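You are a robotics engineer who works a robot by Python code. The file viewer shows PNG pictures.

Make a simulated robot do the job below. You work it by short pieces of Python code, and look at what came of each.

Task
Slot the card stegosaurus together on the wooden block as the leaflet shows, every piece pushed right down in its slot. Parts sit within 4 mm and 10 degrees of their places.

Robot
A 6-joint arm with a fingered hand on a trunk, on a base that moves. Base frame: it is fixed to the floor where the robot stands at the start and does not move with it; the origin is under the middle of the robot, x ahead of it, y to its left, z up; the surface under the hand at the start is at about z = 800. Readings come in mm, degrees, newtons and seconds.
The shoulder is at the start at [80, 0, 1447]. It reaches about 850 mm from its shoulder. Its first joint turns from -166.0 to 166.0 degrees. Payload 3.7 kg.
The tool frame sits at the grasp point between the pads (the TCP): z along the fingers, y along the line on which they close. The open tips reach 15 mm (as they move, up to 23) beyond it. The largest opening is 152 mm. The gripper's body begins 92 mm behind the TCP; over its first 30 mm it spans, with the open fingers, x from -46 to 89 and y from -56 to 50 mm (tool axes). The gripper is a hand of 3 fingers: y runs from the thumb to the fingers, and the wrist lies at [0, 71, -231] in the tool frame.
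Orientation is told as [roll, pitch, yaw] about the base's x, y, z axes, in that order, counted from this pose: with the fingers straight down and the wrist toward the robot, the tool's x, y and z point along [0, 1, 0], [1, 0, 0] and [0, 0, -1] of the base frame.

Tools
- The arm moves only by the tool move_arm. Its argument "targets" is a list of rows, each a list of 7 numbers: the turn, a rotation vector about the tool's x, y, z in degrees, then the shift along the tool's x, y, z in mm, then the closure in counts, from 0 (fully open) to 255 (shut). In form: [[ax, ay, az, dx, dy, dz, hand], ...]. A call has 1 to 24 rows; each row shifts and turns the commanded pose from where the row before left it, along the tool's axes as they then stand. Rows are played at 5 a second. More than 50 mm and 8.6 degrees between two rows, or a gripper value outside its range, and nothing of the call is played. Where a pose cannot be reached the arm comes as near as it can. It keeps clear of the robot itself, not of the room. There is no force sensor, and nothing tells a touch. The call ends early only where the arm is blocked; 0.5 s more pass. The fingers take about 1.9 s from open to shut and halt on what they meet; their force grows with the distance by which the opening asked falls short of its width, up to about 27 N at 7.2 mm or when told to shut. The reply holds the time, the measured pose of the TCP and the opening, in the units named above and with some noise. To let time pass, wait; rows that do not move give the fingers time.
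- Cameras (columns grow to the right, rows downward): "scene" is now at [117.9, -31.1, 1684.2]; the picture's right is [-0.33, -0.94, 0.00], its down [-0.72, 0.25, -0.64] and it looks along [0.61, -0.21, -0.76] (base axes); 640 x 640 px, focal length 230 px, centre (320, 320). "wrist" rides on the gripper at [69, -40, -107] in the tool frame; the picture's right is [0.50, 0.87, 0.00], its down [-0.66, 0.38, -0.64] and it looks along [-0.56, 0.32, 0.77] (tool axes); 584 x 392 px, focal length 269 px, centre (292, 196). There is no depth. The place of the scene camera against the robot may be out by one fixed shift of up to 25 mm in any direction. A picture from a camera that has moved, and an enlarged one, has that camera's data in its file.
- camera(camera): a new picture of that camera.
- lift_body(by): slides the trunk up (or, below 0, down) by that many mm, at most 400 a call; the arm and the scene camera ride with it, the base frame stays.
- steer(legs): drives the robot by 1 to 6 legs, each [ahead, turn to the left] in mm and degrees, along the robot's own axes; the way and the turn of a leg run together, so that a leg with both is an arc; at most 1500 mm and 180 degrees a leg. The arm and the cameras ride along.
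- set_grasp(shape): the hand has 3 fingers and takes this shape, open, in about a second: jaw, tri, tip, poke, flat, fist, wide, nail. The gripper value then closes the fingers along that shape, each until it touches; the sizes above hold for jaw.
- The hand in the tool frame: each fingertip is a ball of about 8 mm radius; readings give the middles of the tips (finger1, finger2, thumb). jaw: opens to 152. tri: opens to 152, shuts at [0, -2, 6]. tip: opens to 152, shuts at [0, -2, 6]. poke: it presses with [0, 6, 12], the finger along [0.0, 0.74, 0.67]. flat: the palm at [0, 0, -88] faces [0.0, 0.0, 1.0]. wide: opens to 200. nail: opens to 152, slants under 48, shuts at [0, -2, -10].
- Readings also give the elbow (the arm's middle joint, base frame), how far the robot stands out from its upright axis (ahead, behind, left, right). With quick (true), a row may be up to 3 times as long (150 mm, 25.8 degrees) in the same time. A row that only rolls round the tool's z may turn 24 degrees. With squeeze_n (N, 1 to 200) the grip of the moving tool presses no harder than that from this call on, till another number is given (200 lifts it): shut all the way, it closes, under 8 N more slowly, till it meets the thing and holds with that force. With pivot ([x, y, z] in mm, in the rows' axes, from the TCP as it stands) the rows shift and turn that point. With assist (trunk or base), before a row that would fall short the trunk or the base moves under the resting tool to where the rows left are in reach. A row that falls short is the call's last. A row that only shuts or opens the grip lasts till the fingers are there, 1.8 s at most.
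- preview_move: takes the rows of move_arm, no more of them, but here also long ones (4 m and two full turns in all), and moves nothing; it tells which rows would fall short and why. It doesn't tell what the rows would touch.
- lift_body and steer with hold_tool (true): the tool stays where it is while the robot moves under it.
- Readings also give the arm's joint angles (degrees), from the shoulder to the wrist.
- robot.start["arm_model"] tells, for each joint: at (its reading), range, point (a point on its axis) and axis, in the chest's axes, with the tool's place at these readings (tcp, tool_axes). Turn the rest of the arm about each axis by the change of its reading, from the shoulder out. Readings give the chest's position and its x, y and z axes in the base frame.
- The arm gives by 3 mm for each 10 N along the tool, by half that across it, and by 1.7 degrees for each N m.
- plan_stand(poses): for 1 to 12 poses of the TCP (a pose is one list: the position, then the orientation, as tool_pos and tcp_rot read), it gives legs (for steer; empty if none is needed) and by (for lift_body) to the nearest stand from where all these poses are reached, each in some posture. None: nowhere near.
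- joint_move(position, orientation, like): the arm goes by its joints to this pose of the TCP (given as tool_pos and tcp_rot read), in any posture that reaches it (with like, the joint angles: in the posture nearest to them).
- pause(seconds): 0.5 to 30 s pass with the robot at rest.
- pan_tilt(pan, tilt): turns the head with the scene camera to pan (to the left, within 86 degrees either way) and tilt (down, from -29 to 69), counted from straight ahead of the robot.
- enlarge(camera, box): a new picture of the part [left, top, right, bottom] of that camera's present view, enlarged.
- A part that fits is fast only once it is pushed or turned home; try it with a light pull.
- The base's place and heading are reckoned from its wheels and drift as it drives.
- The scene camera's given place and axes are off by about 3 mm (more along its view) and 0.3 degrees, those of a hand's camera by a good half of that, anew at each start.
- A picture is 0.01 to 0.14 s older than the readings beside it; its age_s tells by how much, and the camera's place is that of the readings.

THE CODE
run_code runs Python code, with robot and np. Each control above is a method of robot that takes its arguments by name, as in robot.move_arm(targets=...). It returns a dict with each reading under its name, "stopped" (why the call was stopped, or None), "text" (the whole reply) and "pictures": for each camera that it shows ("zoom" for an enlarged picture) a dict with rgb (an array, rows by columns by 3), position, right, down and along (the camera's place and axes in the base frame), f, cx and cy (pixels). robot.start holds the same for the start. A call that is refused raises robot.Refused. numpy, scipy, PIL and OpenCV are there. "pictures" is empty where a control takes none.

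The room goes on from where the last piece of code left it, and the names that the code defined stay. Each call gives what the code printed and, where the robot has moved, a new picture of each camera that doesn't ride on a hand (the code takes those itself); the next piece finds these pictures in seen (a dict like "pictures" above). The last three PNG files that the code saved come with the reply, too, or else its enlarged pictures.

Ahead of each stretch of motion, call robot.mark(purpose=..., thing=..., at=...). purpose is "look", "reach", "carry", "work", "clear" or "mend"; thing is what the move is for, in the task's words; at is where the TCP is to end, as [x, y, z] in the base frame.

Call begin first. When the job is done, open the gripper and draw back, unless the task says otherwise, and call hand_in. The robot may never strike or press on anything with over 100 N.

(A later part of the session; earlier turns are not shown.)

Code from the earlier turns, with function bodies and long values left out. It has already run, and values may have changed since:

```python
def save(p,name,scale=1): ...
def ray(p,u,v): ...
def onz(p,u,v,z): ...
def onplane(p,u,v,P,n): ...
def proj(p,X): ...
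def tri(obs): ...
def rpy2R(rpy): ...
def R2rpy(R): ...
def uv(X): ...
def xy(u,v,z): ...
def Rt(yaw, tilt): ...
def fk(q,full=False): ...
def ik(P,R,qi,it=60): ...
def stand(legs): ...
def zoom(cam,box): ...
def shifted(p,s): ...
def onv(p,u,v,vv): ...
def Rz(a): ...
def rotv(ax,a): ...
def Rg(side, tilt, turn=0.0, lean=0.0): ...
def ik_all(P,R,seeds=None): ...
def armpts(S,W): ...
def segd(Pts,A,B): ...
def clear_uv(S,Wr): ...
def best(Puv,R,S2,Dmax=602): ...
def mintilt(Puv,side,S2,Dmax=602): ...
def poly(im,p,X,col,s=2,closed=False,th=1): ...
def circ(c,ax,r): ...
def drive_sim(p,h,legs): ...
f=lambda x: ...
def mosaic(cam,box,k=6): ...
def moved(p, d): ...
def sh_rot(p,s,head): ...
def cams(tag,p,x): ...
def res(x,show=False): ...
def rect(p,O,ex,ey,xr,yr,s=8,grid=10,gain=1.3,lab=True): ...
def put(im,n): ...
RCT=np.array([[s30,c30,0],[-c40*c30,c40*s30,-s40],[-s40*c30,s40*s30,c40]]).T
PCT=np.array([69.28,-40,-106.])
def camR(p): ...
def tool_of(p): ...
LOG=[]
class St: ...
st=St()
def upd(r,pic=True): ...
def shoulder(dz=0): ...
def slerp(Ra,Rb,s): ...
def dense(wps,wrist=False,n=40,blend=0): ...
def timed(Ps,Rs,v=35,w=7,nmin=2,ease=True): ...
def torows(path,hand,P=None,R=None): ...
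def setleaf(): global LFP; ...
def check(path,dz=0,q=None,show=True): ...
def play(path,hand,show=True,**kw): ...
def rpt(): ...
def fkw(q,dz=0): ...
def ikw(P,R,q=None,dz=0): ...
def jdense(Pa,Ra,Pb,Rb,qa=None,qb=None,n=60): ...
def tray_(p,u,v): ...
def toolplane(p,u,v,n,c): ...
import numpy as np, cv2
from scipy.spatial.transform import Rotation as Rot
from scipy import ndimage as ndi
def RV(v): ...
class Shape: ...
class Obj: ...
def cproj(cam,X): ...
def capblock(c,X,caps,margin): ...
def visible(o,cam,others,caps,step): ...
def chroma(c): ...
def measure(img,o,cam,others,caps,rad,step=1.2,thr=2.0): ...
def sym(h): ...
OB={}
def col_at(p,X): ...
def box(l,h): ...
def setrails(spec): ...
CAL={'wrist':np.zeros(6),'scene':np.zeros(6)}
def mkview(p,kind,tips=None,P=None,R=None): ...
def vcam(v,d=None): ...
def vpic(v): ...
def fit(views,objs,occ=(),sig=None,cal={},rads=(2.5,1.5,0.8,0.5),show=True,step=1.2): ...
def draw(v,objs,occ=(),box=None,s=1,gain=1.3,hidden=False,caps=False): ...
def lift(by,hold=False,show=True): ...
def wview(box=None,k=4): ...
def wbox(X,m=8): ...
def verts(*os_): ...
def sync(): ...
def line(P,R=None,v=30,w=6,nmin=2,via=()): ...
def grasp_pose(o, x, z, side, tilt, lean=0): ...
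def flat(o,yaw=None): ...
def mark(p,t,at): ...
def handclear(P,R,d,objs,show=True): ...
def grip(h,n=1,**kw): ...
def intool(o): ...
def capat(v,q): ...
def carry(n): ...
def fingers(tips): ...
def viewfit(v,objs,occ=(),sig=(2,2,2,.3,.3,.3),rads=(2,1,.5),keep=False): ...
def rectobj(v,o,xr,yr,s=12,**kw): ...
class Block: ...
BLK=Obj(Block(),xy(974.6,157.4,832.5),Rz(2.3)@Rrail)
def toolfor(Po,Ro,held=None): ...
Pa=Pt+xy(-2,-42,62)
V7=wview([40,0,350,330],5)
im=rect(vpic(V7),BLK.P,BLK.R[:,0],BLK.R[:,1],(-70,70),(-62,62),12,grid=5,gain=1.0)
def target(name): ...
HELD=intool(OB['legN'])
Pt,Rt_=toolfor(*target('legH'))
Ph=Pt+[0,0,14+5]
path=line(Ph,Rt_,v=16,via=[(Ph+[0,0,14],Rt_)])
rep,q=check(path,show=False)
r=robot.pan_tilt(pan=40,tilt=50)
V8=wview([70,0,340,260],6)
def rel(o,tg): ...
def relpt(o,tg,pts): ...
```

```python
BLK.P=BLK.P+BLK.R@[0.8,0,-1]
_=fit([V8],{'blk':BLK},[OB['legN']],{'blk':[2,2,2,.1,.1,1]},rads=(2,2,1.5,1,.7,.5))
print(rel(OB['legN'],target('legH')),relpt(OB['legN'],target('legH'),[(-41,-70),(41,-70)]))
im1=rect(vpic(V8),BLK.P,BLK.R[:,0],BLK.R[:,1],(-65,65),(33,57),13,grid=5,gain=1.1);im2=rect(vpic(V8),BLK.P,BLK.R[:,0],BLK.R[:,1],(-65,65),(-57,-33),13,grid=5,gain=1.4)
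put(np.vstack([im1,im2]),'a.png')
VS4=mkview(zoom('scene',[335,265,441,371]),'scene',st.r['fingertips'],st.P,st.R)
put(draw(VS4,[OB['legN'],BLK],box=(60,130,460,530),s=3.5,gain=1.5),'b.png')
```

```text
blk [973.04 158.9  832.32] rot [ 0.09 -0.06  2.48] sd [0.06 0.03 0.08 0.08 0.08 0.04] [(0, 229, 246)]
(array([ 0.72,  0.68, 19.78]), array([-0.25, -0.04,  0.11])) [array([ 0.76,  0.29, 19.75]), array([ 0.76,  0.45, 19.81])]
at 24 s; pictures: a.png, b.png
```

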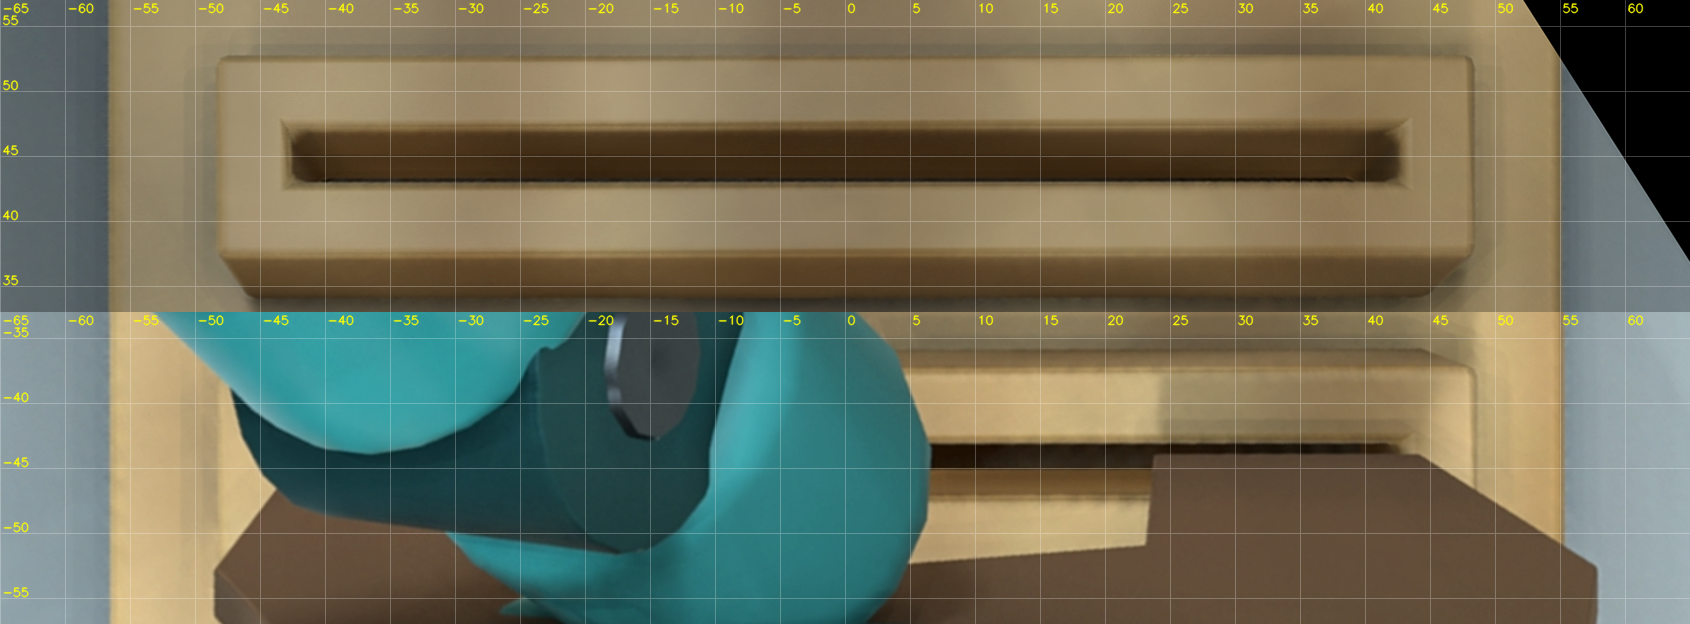

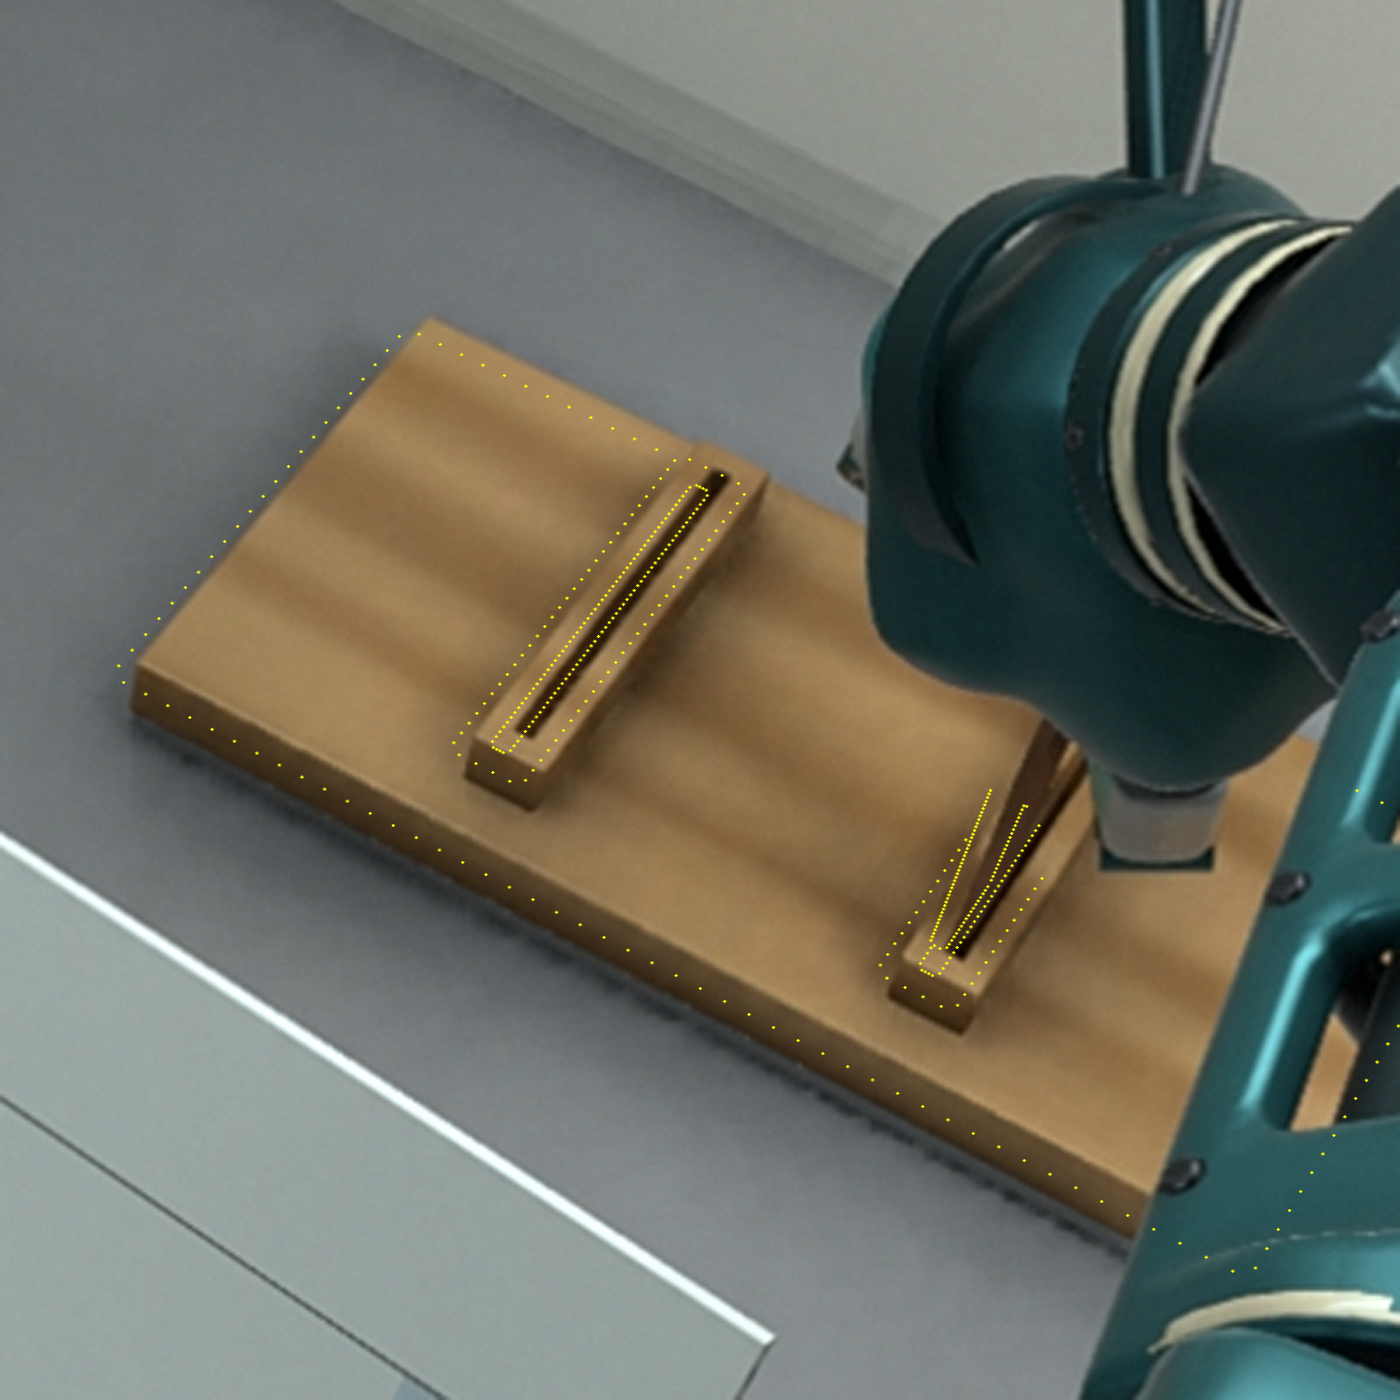

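```python
CAL['scene']=CAL['scene'].copy()
c0=CAL['scene'].copy()
_=fit([VS4],{'blk':BLK},[OB['legN']],{'*':[1e-3]*6},{'scene':[6,6,6,.5,.5,.5]},rads=(8,6,4,2,1.2,1))
tmp=Obj(OB['legN'].shape,OB['legN'].P,OB['legN'].R,OB['legN'].col)
put(draw(VS4,[OB['legN'],BLK],box=(270,310,400,440),s=7,gain=1.5),'b.png')
def servo(name,tg,dz,v=10,nmin=2,extra=np.zeros(3),**kw):
    """bring the held piece to its place, dz above"""
    global HELD
    HELD=intool(OB[name]);sync();Pt,Rt=toolfor(tg[0]+tg[1]@extra,tg[1])
    path=line(Pt+[0,0,dz],Rt,v=v,nmin=nmin);r=play(path,st.hand,**kw);carry(name);return r
mark('work','first leg piece, into its slot in the block',Pt)
servo('legN',target('legH'),14+1.6)
V9=wview([70,0,340,260],6)
_=fit([V9],{'legN':OB['legN'],'blk':BLK},[],{'legN':[2,2,2,2,1,2],'blk':[2,2,2,.1,.1,1]},rads=(2,2,1.5,1,.5,.4))
print(rel(OB['legN'],target('legH')),relpt(OB['legN'],target('legH'),[(-41,-70),(41,-70)]))
put(rect(vpic(V9),BLK.P,BLK.R[:,0],BLK.R[:,1],(0,55),(-57,-33),24,grid=5,gain=1.4),'a.png')
```

```text
blk [973.04 158.9  832.32] rot [ 0.09 -0.06  2.48] sd [0. 0. 0. 0. 0. 0.] [(0, 288, 312)]
scene [ -4.44   9.   -16.7    0.11   0.53   0.42] sd [1.59 2.64 2.09 0.13 0.15 0.09]
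t 24.7 P [958.91 109.73 900.48] P-cmd [-0.71 -1.01 -1.46] rot-cmd [-0.    0.1  -0.21] w 2.9 tips [[6.4, 4.7, 6.2], [-7.0, 4.0, 5.0], [0.9, -9.1, 6.3]] q [-11.6, 47.9, 0.0, 41.3, 45.3, -60.2, 73.8] chest [ 236.2   -78.69 1335.4 ]
legN [974.2  112.8  902.43] rot [ 0.12 -0.34  2.34] sd [0.04 0.05 0.16 0.07 0.06 0.07] [(0, 209, 236)]
blk [973.13 158.76 831.64] rot [ 0.12 -0.06  2.63] sd [0.06 0.03 0.08 0.08 0.09 0.04] [(0, 227, 251)]
(array([-0.96, -0.82, 14.88]), array([-0.  , -0.27, -0.29])) [array([-0.62, -0.61, 14.68]), array([-0.62, -1.03, 15.08])]
at 25 s; pictures: scene, b.png, a.png
```

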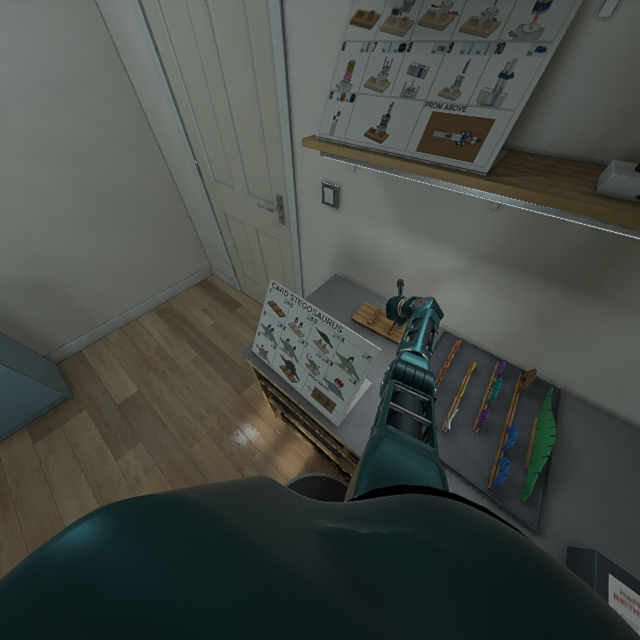

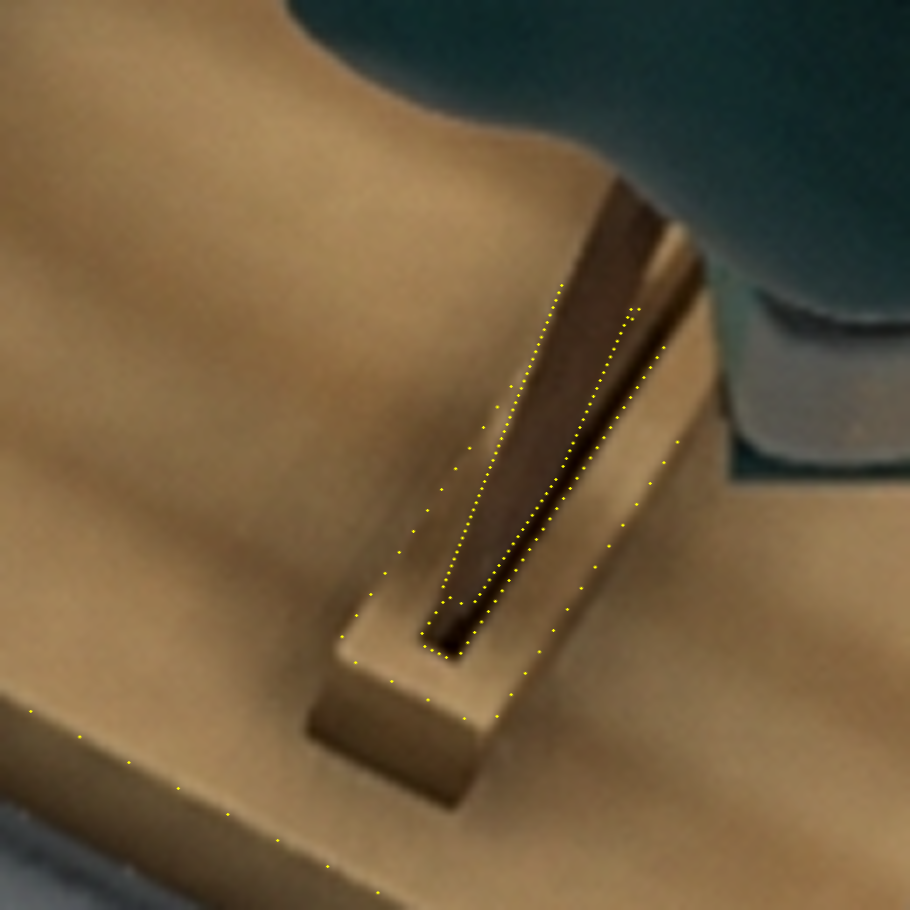

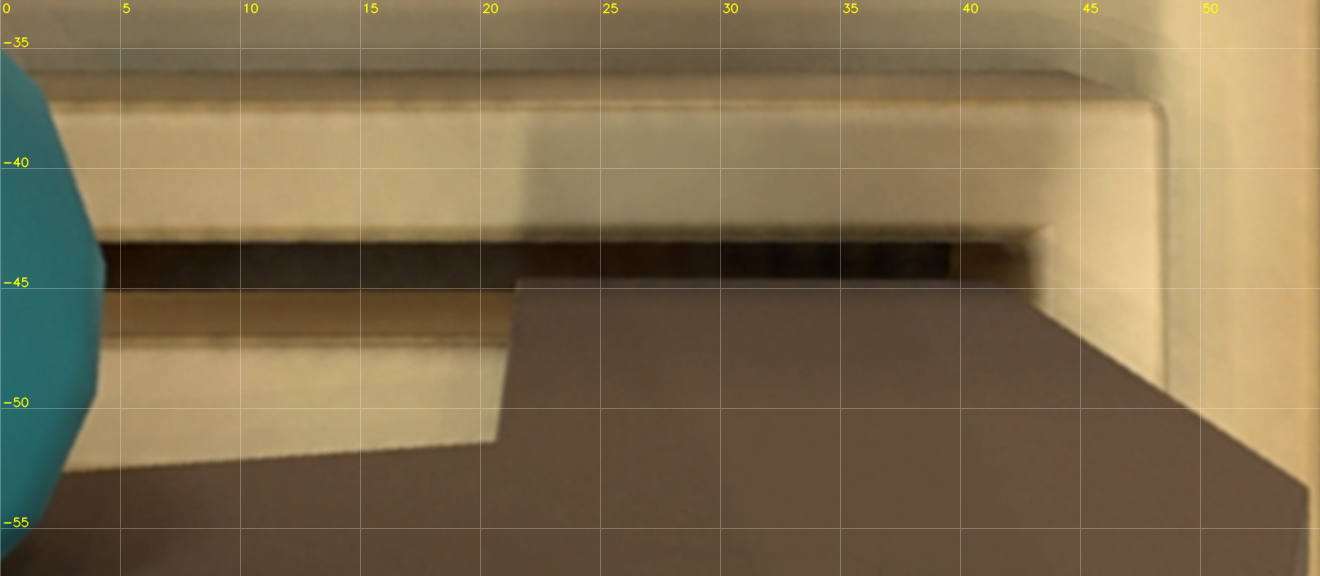

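```python
for tp,tR,cp,cR in LOG:
    R=cR@RCT.T;P=cp-R@PCT
    print(uv(P),'reading-cam',uv(tp-P),'in tool',R.T@(tp-P),'rot',np.degrees(Rot.from_matrix(R.T@tR).as_rotvec()))
print(open('now.json').read()[:1500])
```

```text
[ 751.39 -222.86  922.02] reading-cam [-0.95  1.65 -0.72] in tool [ 1.64 -0.97  0.72] rot [0.04 0.24 0.08]
[ 918.17 -333.67 1150.75] reading-cam [ 0.09 -1.07 -0.75] in tool [-0.32  1.07  0.69] rot [-0.02  0.03  0.07]
[ 918.42 -334.05  922.77] reading-cam [ 0.29 -1.42 -1.77] in tool [-0.69  1.41  1.67] rot [0.11 0.06 0.02]
[ 909.2 -339.7  872.8] reading-cam [ 1.15 -2.12 -0.2 ] in tool [0.89 2.12 0.77] rot [0.04 0.1  0.06]
[ 908.94 -339.53  872.49] reading-cam [ 1.19 -2.24 -0.09] in tool [0.99 2.24 0.7 ] rot [0.04 0.11 0.05]
[ 908.23 -341.3   990.2 ] reading-cam [ 0.76 -0.41 -0.2 ] in tool [0.55 0.4  0.57] rot [ 0.1  -0.05 -0.02]
[957.78  68.63 948.9 ] reading-cam [ 1.27 -1.42  1.9 ] in tool [ 2.03  1.46 -1.01] rot [ 0.07  0.1  -0.05]
[959.95 111.49 905.83] reading-cam [ 0.56 -0.75  0.97] in tool [ 0.96  0.73 -0.59] rot [ 0.05  0.21 -0.02]
[960.3  111.38 906.13] reading-cam [ 0.56 -0.87  0.97] in tool [ 0.97  0.86 -0.6 ] rot [ 0.04  0.21 -0.03]
[958.91 109.73 900.48] reading-cam [ 0.62 -1.14  1.22] in tool [ 1.14  1.1  -0.8 ] rot [ 0.04 -0.05  0.06]
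{"scene": "pics/242_scene"}
at 25 s; pictures: none, as the robot has not moved
```

```python
def look_leg(n,tn,box=(70,0,340,260)):
    v=wview(box,6)
    fit([v],{n:OB[n],'blk':BLK},[OB[k] for k in ('legN',) if k!=n],{n:[2,2,2,2,1,2],'blk':[2,2,2,.1,.1,1]},rads=(2,2,1.5,1,.5,.4),show=False)
    print('blk',uv(BLK.P),'rel',*rel(OB[n],target(tn)),'feet',*relpt(OB[n],target(tn),[(-41,-70),(41,-70)]));return v
servo('legN',target('legH'),14+0.9)
V10=look_leg('legN','legH')
put(rect(vpic(V10),BLK.P,BLK.R[:,0],BLK.R[:,1],(0,55),(-57,-33),24,grid=5,gain=1.4),'a.png')
```

```text
t 25.6 P [960.48 109.68 902.19] P-cmd [ 0.63 -0.86  1.61] rot-cmd [-0.01 -0.31 -0.2 ] w 2.8 tips [[6.4, 4.7, 6.2], [-7.0, 4.0, 5.0], [0.9, -9.1, 6.3]] q [-11.7, 48.3, 0.0, 40.7, 45.3, -60.1, 73.7] chest [ 236.2   -78.69 1335.4 ]
blk [973.48 158.14 832.29] rel [ 0.47 -0.23 15.95] [-0.11  0.05 -0.1 ] feet [ 0.4  -0.29 15.99] [ 0.4  -0.43 15.92]
at 26 s; pictures: scene, a.png
```

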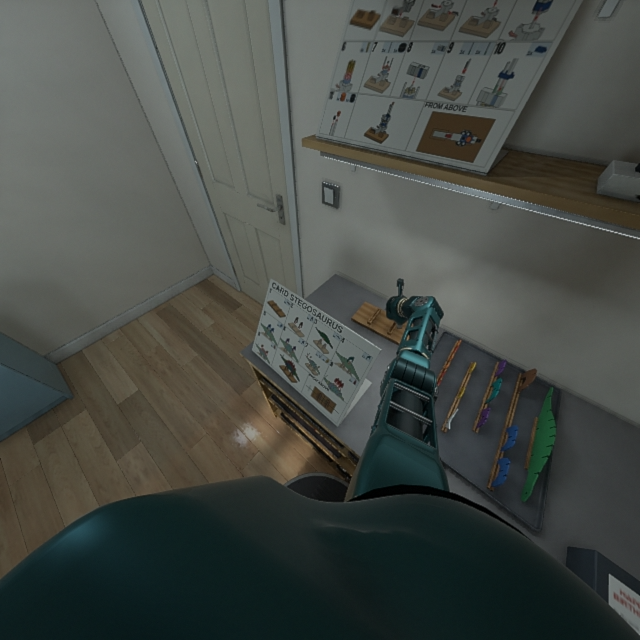

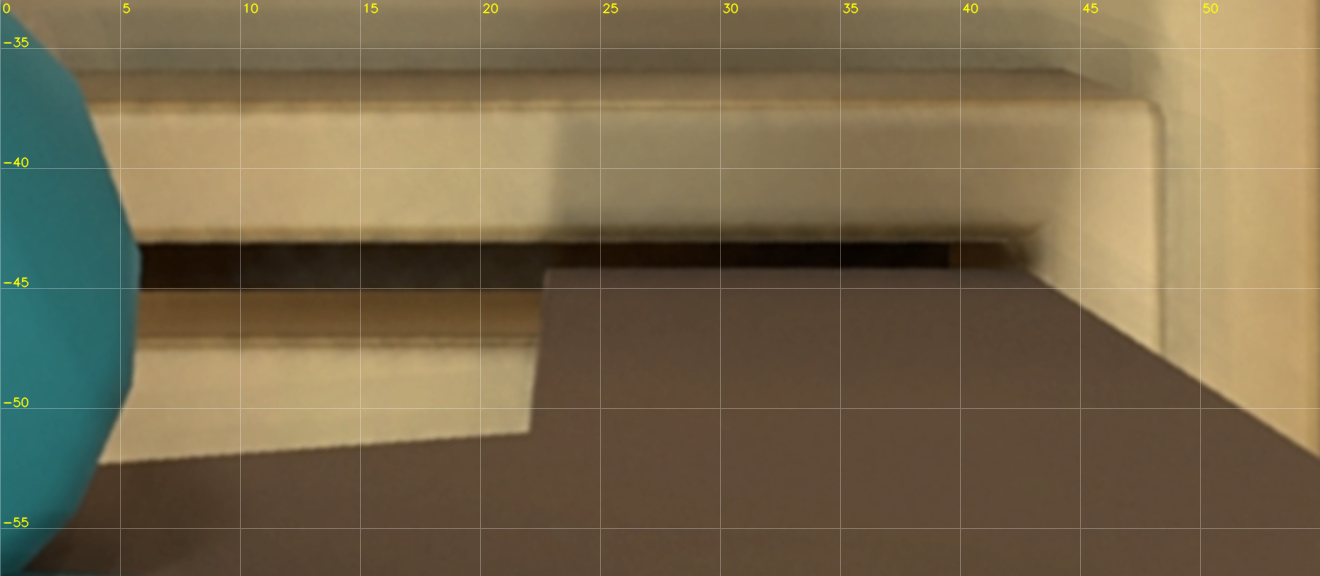

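```python
servo('legN',target('legH'),14-2.5,v=2)
V11=look_leg('legN','legH')
put(rect(vpic(V11),BLK.P,BLK.R[:,0],BLK.R[:,1],(0,55),(-57,-33),24,grid=5,gain=1.4),'a.png')
```

```text
t 26.7 P [958.71 110.97 897.93] P-cmd [-1.33  1.07  0.2 ] rot-cmd [-0.17  0.1   0.39] w 2.9 tips [[6.4, 4.7, 6.2], [-7.0, 4.0, 5.0], [0.9, -9.1, 6.3]] q [-11.7, 48.3, 0.0, 39.8, 45.9, -59.8, 72.5] chest [ 236.2   -78.69 1335.4 ]
blk [973.06 158.59 832.44] rel [-0.96  0.78 11.53] [-0.37 -0.49  0.23] feet [-0.36  0.17 11.18] [-0.36  0.5  11.88]
at 27 s; pictures: scene, a.png
```

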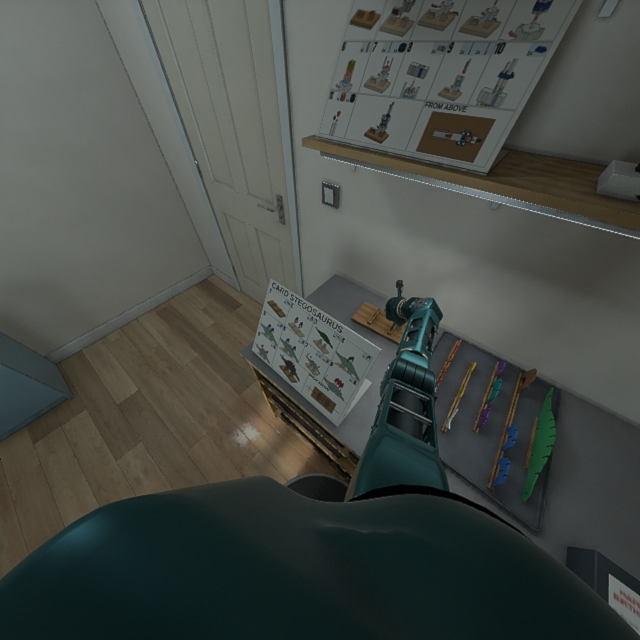

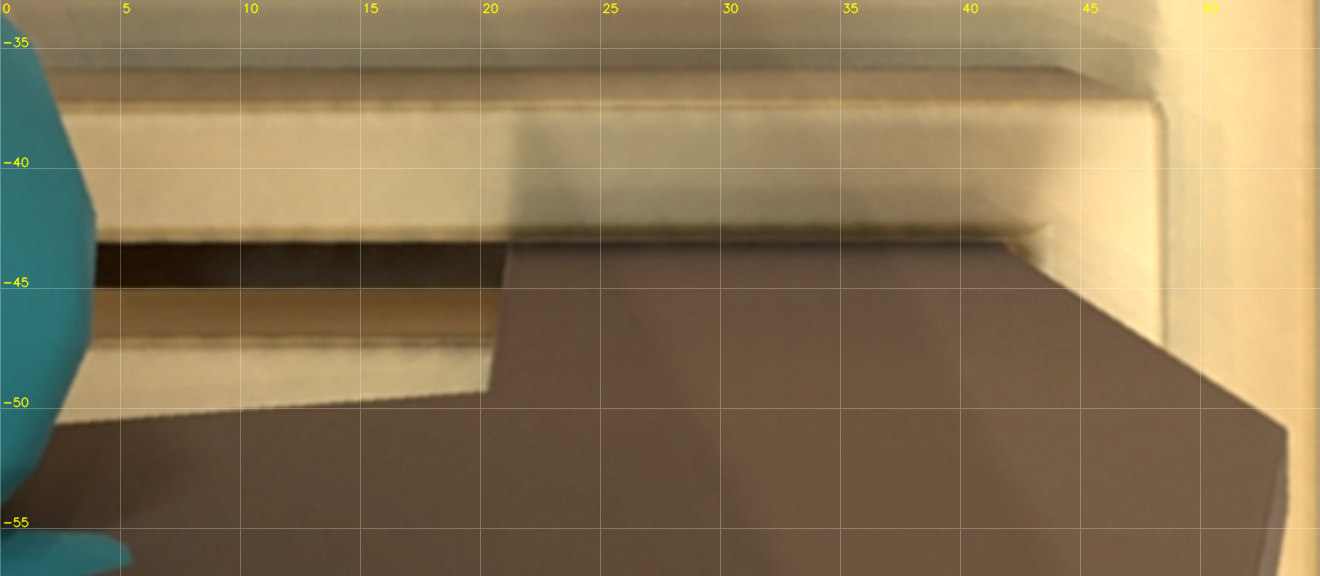

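```python
play(line(st.Pc+xy(0.4,-0.3,-14.5),v=4),255)
carry('legN')
V12=look_leg('legN','legH')
print('leg in tool',st.R.T@(OB['legN'].P+OB['legN'].R@[-13,0,-3]-st.P))
put(draw(V12,[OB['legN'],BLK],gain=1.1,s=0.7),'a.png')
```

```text
t 28.4 P [960.3  110.79 888.41] P-cmd [-0.14  1.18  5.19] rot-cmd [ 0.02 -0.19  0.37] w 3.0 tips [[6.4, 4.7, 6.2], [-7.0, 4.0, 5.0], [0.9, -9.1, 6.3]] q [-11.7, 49.8, 0.0, 33.9, 48.0, -56.7, 68.6] chest [ 233.63  -78.61 1334.4 ]
blk [973.84 158.3  833.28] rel [-0.05  0.87  1.56] [-0.5   0.25  0.19] feet [-0.35  0.12  1.74] [-0.36  0.39  1.38]
leg in tool [ 1.67 -2.49  1.94]
at 28 s; pictures: scene, a.png
```

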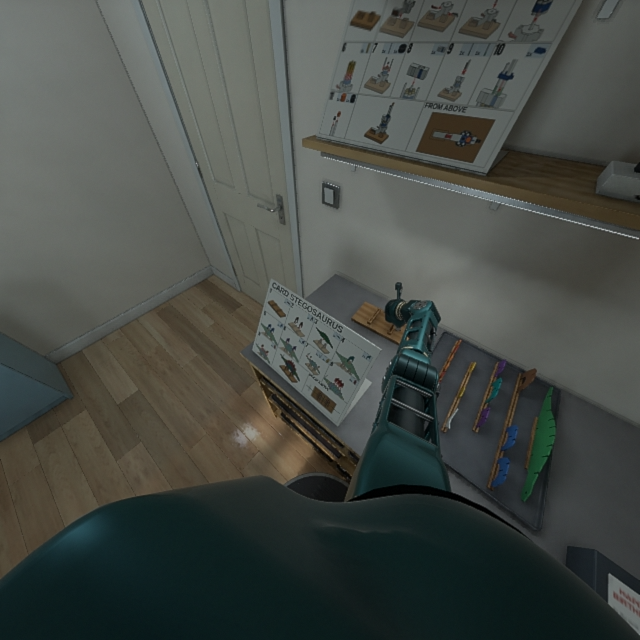

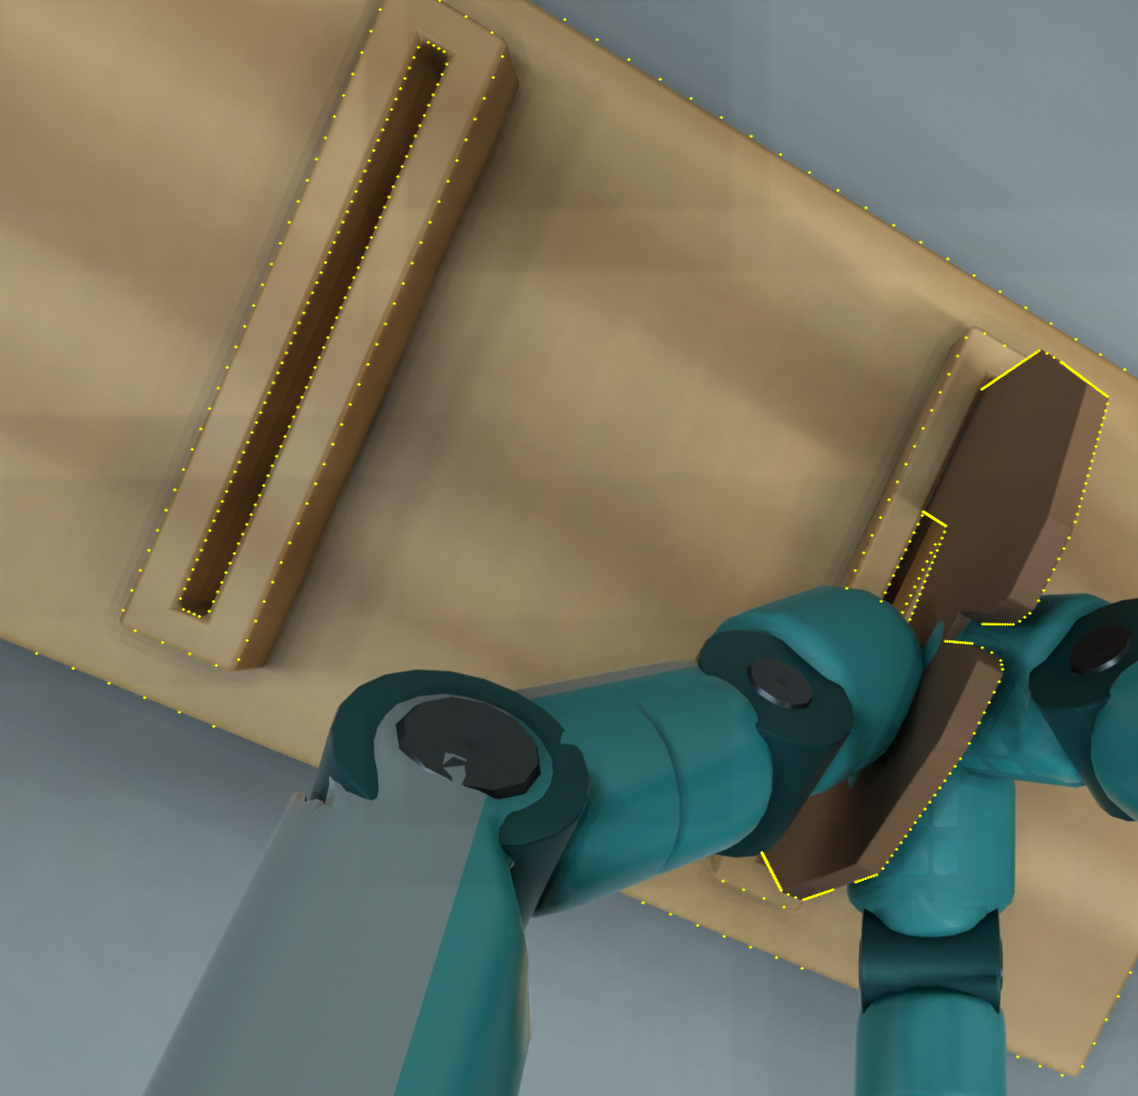

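```python
play(line(st.Pc+[0,0,8],v=4),255)
V13=look_leg('legN','legH')
print('leg in tool',st.R.T@(OB['legN'].P+OB['legN'].R@[-13,0,-3]-st.P))
```

```text
t 29.3 P [958.77 111.14 891.32] P-cmd [-1.68  1.54  0.1 ] rot-cmd [-0.16  0.13  0.29] w 2.9 tips [[6.4, 4.7, 6.2], [-7.0, 4.0, 5.0], [0.9, -9.1, 6.3]] q [-11.7, 49.2, 0.0, 36.3, 47.0, -58.0, 70.4] chest [ 233.66  -77.79 1334.9 ]
blk [972.74 158.66 833.25] rel [-0.4   0.82  4.03] [-0.43 -0.    0.21] feet [-0.4   0.14  4.03] [-0.4   0.44  4.04]
leg in tool [ 1.43 -2.41  2.38]
at 29 s; pictures: scene, 311_zoom.png, 312_zoom.png, 313_zoom.png
```

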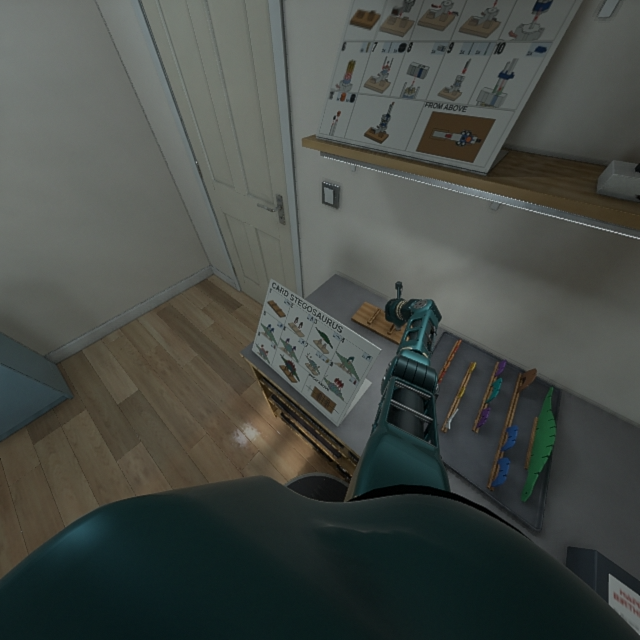

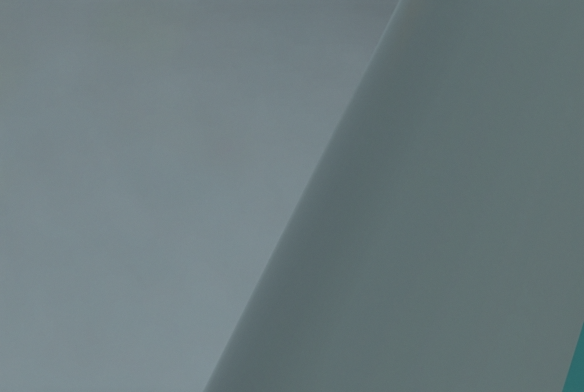

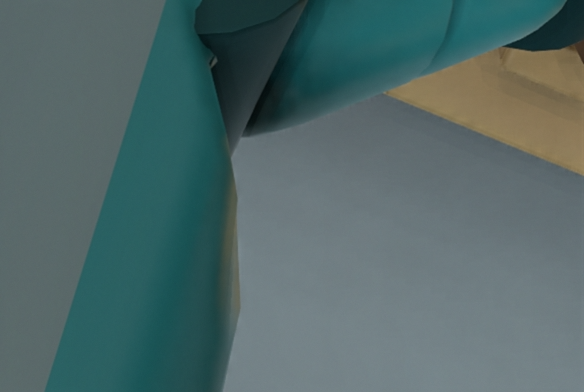

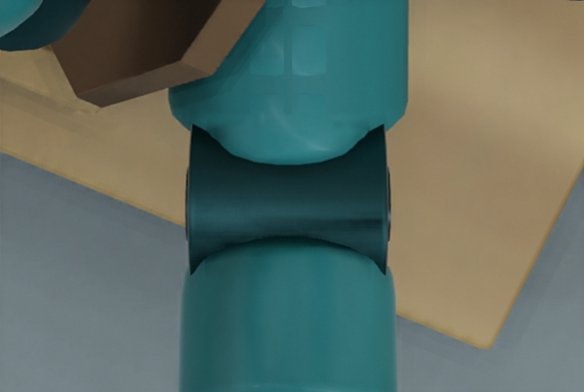

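```python
put(np.zeros((8,8,3),np.uint8),'a.png')
play(line(st.Pc+xy(0.4,-0.9,-11),v=3)+[(st.Pc+xy(0.4,-0.9,-11),st.Rc)]*2,255)
V14=look_leg('legN','legH')
print('leg in tool',st.R.T@(OB['legN'].P+OB['legN'].R@[-13,0,-3]-st.P))
put(rect(vpic(V14),BLK.P,BLK.R[:,0],BLK.R[:,1],(0,55),(-57,-33),24,grid=5,gain=1.8),'a.png')
```

```text
t 31.4 P [960.7  111.78 886.91] P-cmd [-0.14  3.07  6.69] rot-cmd [ 0.02 -0.42  0.38] w 3.2 tips [[6.4, 4.7, 6.2], [-7.4, 4.1, 4.5], [0.9, -9.1, 6.3]] q [-11.6, 50.4, 0.0, 32.5, 48.6, -56.0, 67.4] chest [ 231.74  -79.32 1335.9 ]
blk [973.13 160.14 832.18] rel [ 0.92 -0.07  1.57] [-0.11  0.24  0.13] feet [ 0.63 -0.3   1.74] [ 0.63 -0.12  1.4 ]
leg in tool [ 1.81 -2.49  1.56]
at 31 s; pictures: scene, a.png
```

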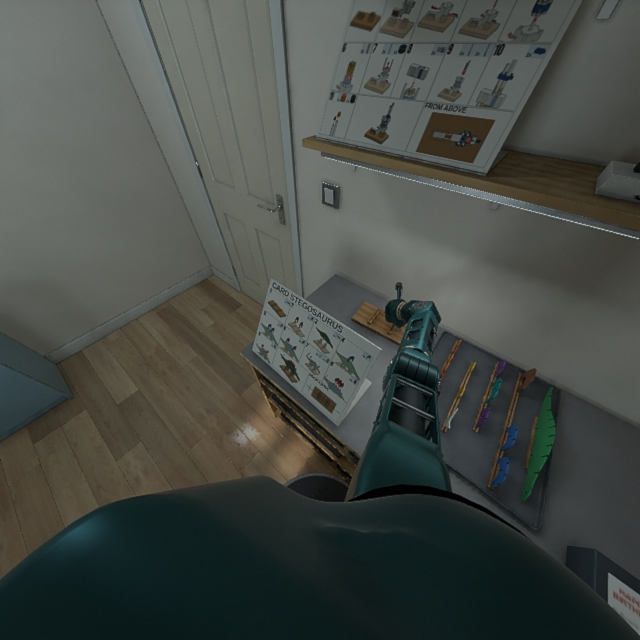

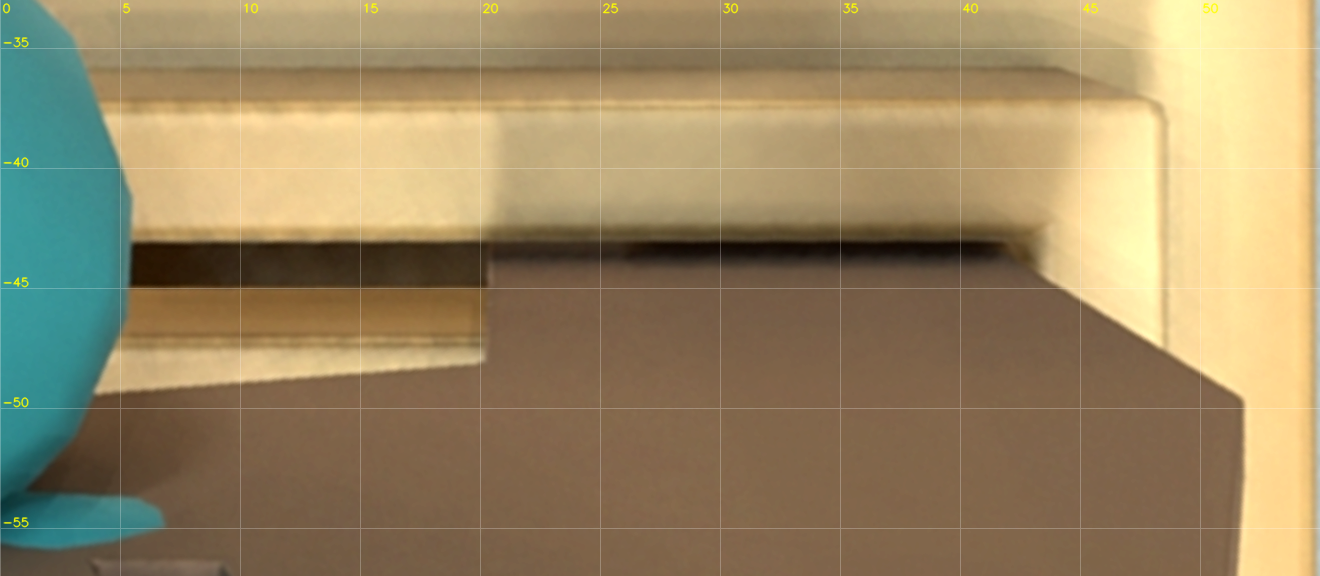

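```python
play(line(st.Pc+[0,0,9],v=4),255)
V15=look_leg('legN','legH')
print('leg in tool',st.R.T@(OB['legN'].P+OB['legN'].R@[-13,0,-3]-st.P))
put(np.zeros((8,8,3),np.uint8),'a.png')
```

```text
t 32.5 P [958.97 108.63 890.27] P-cmd [-1.87 -0.08  1.05] rot-cmd [-0.07  0.17  0.35] w 2.7 tips [[6.4, 4.7, 6.2], [-7.1, 3.8, 5.5], [0.9, -9.1, 6.3]] q [-11.5, 48.8, 0.0, 37.1, 47.0, -58.4, 70.5] chest [ 235.04  -78.52 1334.9 ]
blk [972.68 160.16 831.72] rel [-0.03 -1.33  3.04] [ 0.2  -0.73  1.01] feet [ 0.87 -1.8   2.52] [ 0.85 -0.35  3.57]
leg in tool [ 0.88 -4.03  4.06]
at 33 s; pictures: scene, a.png
```

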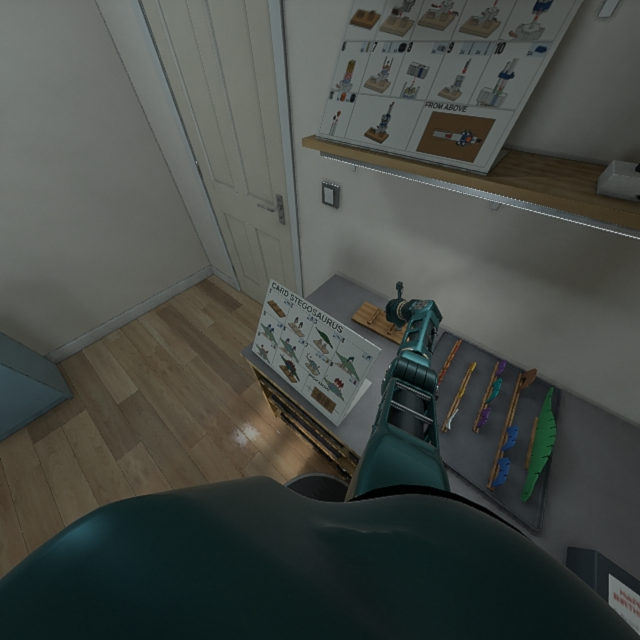

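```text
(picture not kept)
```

```python
carry('legN')
_=fit([V15],{'legN':OB['legN'],'blk':BLK},[],{'legN':[2,2,2,2,1,2],'blk':[2,2,2,.1,.1,1]},rads=(3,2,2,1.5,1,.5,.4))
print(rel(OB['legN'],target('legH')),'leg in tool',st.R.T@(OB['legN'].P+OB['legN'].R@[-13,0,-3]-st.P))
put(draw(V15,[OB['legN'],BLK],gain=1.1,s=0.6),'a.png')
```

```text
legN [974.19 111.69 892.27] rot [ 1.08 -0.42  2.61] sd [0.04 0.06 0.21 0.1  0.07 0.08] [(0, 161, 206)]
blk [972.78 159.2  831.29] rot [ 0.11 -0.08  2.57] sd [0.05 0.04 0.1  0.08 0.09 0.04] [(0, 180, 247)]
(array([-0.63, -2.4 ,  5.07]), array([ 0.96, -0.37,  0.03])) leg in tool [ 1.42 -2.32  2.3 ]
at 33 s; pictures: a.png
```

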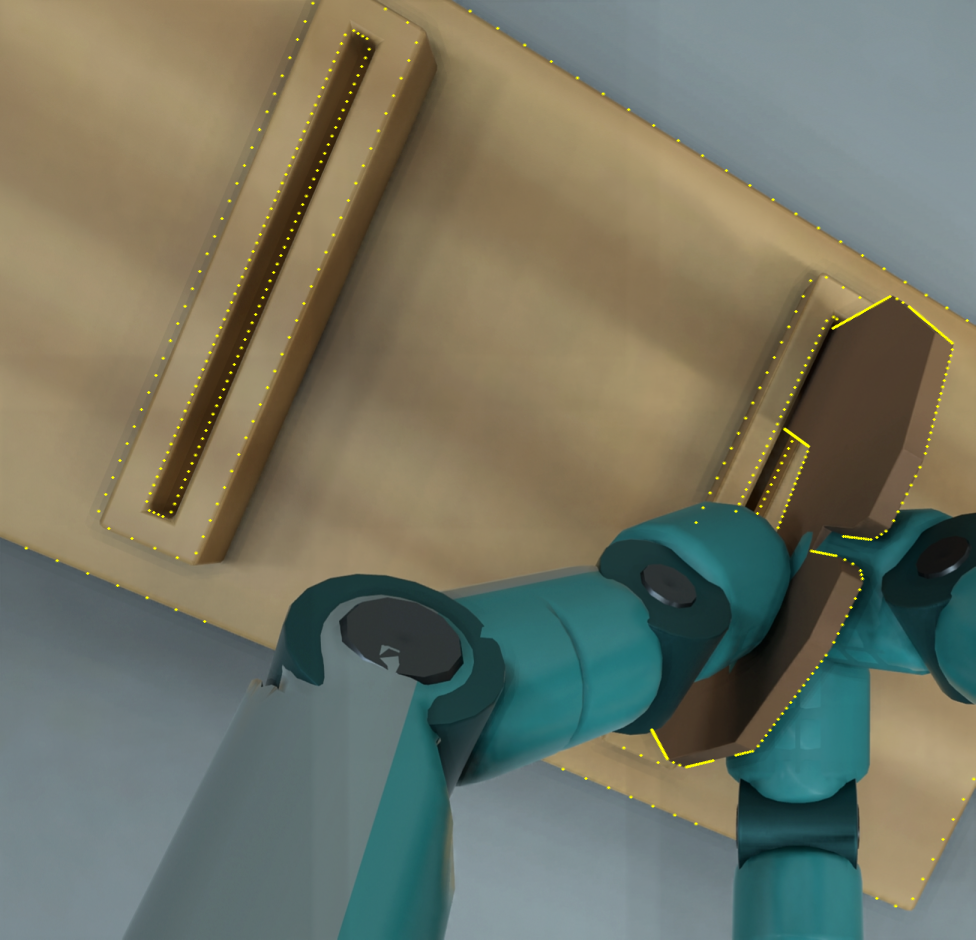

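```python
play(line(st.Pc+xy(0.3,1.3,-6),v=3),255)
carry('legN')
lib2=r'''
def profiles(img,o,cam,others,caps,rad,step):
    P,T,N,K=visible(o,cam,others,caps,step)
    if len(P)==0: return None
    X=o.P+P@o.R.T;q=cproj(cam,X);t=cproj(cam,X+0.2*T@o.R.T)-q;tl=np.linalg.norm(t,axis=1);t/=tl[:,None]+1e-9;n=np.c_[t[:,1],-t[:,0]]
    n*=np.sign(np.sum((cproj(cam,X+0.1*(N*([1,1,0] if o.col is None else [1,1,1]))@o.R.T)-q)*n,1)+1e-12)[:,None]
    H,W=img.shape[:2];rr=int(np.ceil(rad))+5
    ok=(q[:,0]>4)&(q[:,1]>4)&(q[:,0]<W-4)&(q[:,1]<H-4)&(tl>0.06)
    P,q,t,n,K=P[ok],q[ok],t[ok],n[ok],K[ok]
    if len(P)==0: return None
    ss=np.arange(-rr,rr+1);prof=0
    for k in (-1.5,0,1.5):
        g=(q[:,None,:]+ss[None,:,None]*n[:,None,:]+k*t[:,None,:]-0.5).astype(np.float32)
        prof=prof+cv2.remap(img,g[...,0],g[...,1],cv2.INTER_LINEAR,borderMode=cv2.BORDER_REPLICATE)/3
    gr=ndi.gaussian_filter1d(prof,0.9,axis=1,order=1);G=np.linalg.norm(gr,axis=2);S=G.copy()
    if o.col is not None:
        sm=ndi.gaussian_filter1d(prof,0.7,axis=1);ch=chroma(sm);dc=np.linalg.norm(ch-chroma(o.col),axis=2)
        ins=np.roll(dc,3,1);out=np.roll(dc,-3,1);tol=getattr(o,'tol',0.09)
        w=np.where(K[:,None]==0,np.exp(-(ins/tol)**2)*np.clip((out-ins)/0.05,0.1,1),np.exp(-(ins/tol)**2)*np.exp(-(out/tol)**2));S=G*w
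    else:
        slot=(np.abs(np.abs(P[:,1])-45)<2.5)&(np.abs(P[:,0])<43.5)&(P[:,2]>-1)
        S=np.where(slot[:,None],G*(gr.sum(2)>0),np.where((P[:,2]<-1)[:,None],G,G*0.3))
    return P,q,n,ss,G,S
def measure(img,o,cam,others,caps,rad,step=1.2,thr=2.0):
    z=profiles(img,o,cam,others,caps,rad,step)
    if z is None: return None
    P,q,n,ss,G,S=z
    pk=np.zeros_like(G,bool);pk[:,1:-1]=(G[:,1:-1]>=G[:,:-2])&(G[:,1:-1]>G[:,2:]);pk[:,np.abs(ss)>rad]=False
    sc=np.where(pk&(S>thr*0.5)&(G>thr),S**(0.5 if o.col is not None else 1)*np.exp(-0.7*(ss/rad)**2),0);j=sc.argmax(1);i=np.arange(len(j));ok=sc[i,j]>0;j=np.clip(j,1,len(ss)-2)
    a,b,c=G[i,j-1],G[i,j],G[i,j+1];d=ss[j]+0.5*(a-c)/np.minimum(a-2*b+c,-1e-6)
    return dict(P=P[ok],q=(q+d[:,None]*n)[ok],n=n[ok],d=d[ok],tot=len(ok))
def coarse(v,os_,occ,rng=3.,step=0.3,move=None):
    """common shift of the objects that best fits the picture"""
    cam=vcam(v);data=[];allo=list(os_)+[o for o in occ if o not in os_]
    for o in os_:
        ppm=cam[2]/max(np.linalg.norm(o.P-cam[0]),60);z=profiles(v['img'],o,cam,allo,v['caps'],rng*ppm*2.2,2.0)
        if z is None: continue
        P,q,n,ss,G,S=z;X=o.P+P@o.R.T
        J=np.stack([np.sum((cproj(cam,X+e)-q)*n,1) for e in np.eye(3)],1)
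        S=ndi.gaussian_filter1d(ndi.maximum_filter1d(np.minimum(S,15)**0.7,max(1,int(0.4*ppm)),axis=1),max(0.7,0.2*ppm),axis=1)
        data.append((J,S,ss))
    if not data: return np.zeros(3)
    c=np.mean([o.P for o in os_],0)-cam[0];c/=np.linalg.norm(c);e1=np.cross(c,[0.3,1,0.1]);e1/=np.linalg.norm(e1);e2=np.cross(c,e1)
    g=np.arange(-rng,rng+1e-6,step);D=np.array([a*e1+b*e2+k*c for a in g for b in g for k in ((-2,0,2) if v['kind']=='wrist' else (0,))]);sc=0
    for J,S,ss in data:
        j=np.clip(np.round(D@J.T-ss[0]).astype(int),0,len(ss)-1);sc=sc+S[np.arange(len(J))[None,:],j].sum(1)
    d=D[np.argmax(sc*(1-0.002*np.sum(D*D,1)/max(1,(rng/3)**2)))]
    for o in (os_ if move is None else move): o.P=o.P+d
    return d
'''
exec(lib2)
v=wview((70,0,340,260),6);print(coarse(v,[BLK],[OB['legN']]),coarse(v,[OB['legN']],[BLK]))
_=fit([v],{'legN':OB['legN'],'blk':BLK},[],{'legN':[2,2,2,2,1,2],'blk':[2,2,2,.1,.1,1]},rads=(1.5,1,1,.5,.4))
print(rel(OB['legN'],target('legH')))
VA=mkview(zoom('scene',[330,280,510,460]),'scene',st.r['fingertips'],st.P,st.R)
im=draw(VA,[],s=2,gain=1.9);p=vpic(VA)
_,_,pts,axs=fk(st.q,True);pts=st.chest+pts@st.CA.T;axs=axs@st.CA.T
Ef=pts[4]-axs[3]*((pts[4]-pts[2])@axs[3])
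poly(im,p,pts[[1,2,4]],(255,255,0));poly(im,p,np.array([Ef,pts[4]]),(0,255,255));poly(im,p,np.array([Ef,pts[2]]),(0,255,255))
poly(im,p,circ(pts[2]-40*axs[2],axs[2],45),(255,0,0));poly(im,p,circ(pts[2]+40*axs[2],axs[2],45),(255,0,0))
poly(im,p,circ(pts[3],axs[3],38),(0,255,0));poly(im,p,circ(pts[3]+100*axs[3],axs[3],38),(0,255,0))
print(uv(pts[2]),uv(Ef),uv(pts[3]),uv(pts[4]));put(im,'a.png')
```

```text
t 33.7 P [959.95 110.94 888.4 ] P-cmd [-1.19  0.94  5.18] rot-cmd [ 0.03 -0.19  0.33] w 2.6 tips [[6.4, 4.7, 6.2], [-7.3, 3.8, 4.1], [0.9, -9.1, 6.3]] q [-11.6, 49.9, 0.0, 33.9, 48.0, -56.7, 68.7] chest [ 236.14  -78.9  1336.5 ]
[ 0.13 -0.24  2.  ] [-0.  0. -0.]
legN [975.2  114.23 890.71] rot [-0.3   0.02  2.61] sd [0.04 0.04 0.14 0.07 0.07 0.06] [(0, 200, 207)]
blk [972.98 159.05 833.44] rot [ 0.15 -0.07  2.56] sd [0.06 0.03 0.08 0.08 0.09 0.04] [(0, 216, 245)]
(array([0.29, 0.28, 1.39]), array([-0.45,  0.1 ,  0.06]))
[ 594.94  -27.03 1143.88] [ 591.28  -27.74 1108.97] [ 672.97  -12.19 1100.03] [ 846.78   20.76 1080.94]
at 34 s; pictures: scene, a.png
```

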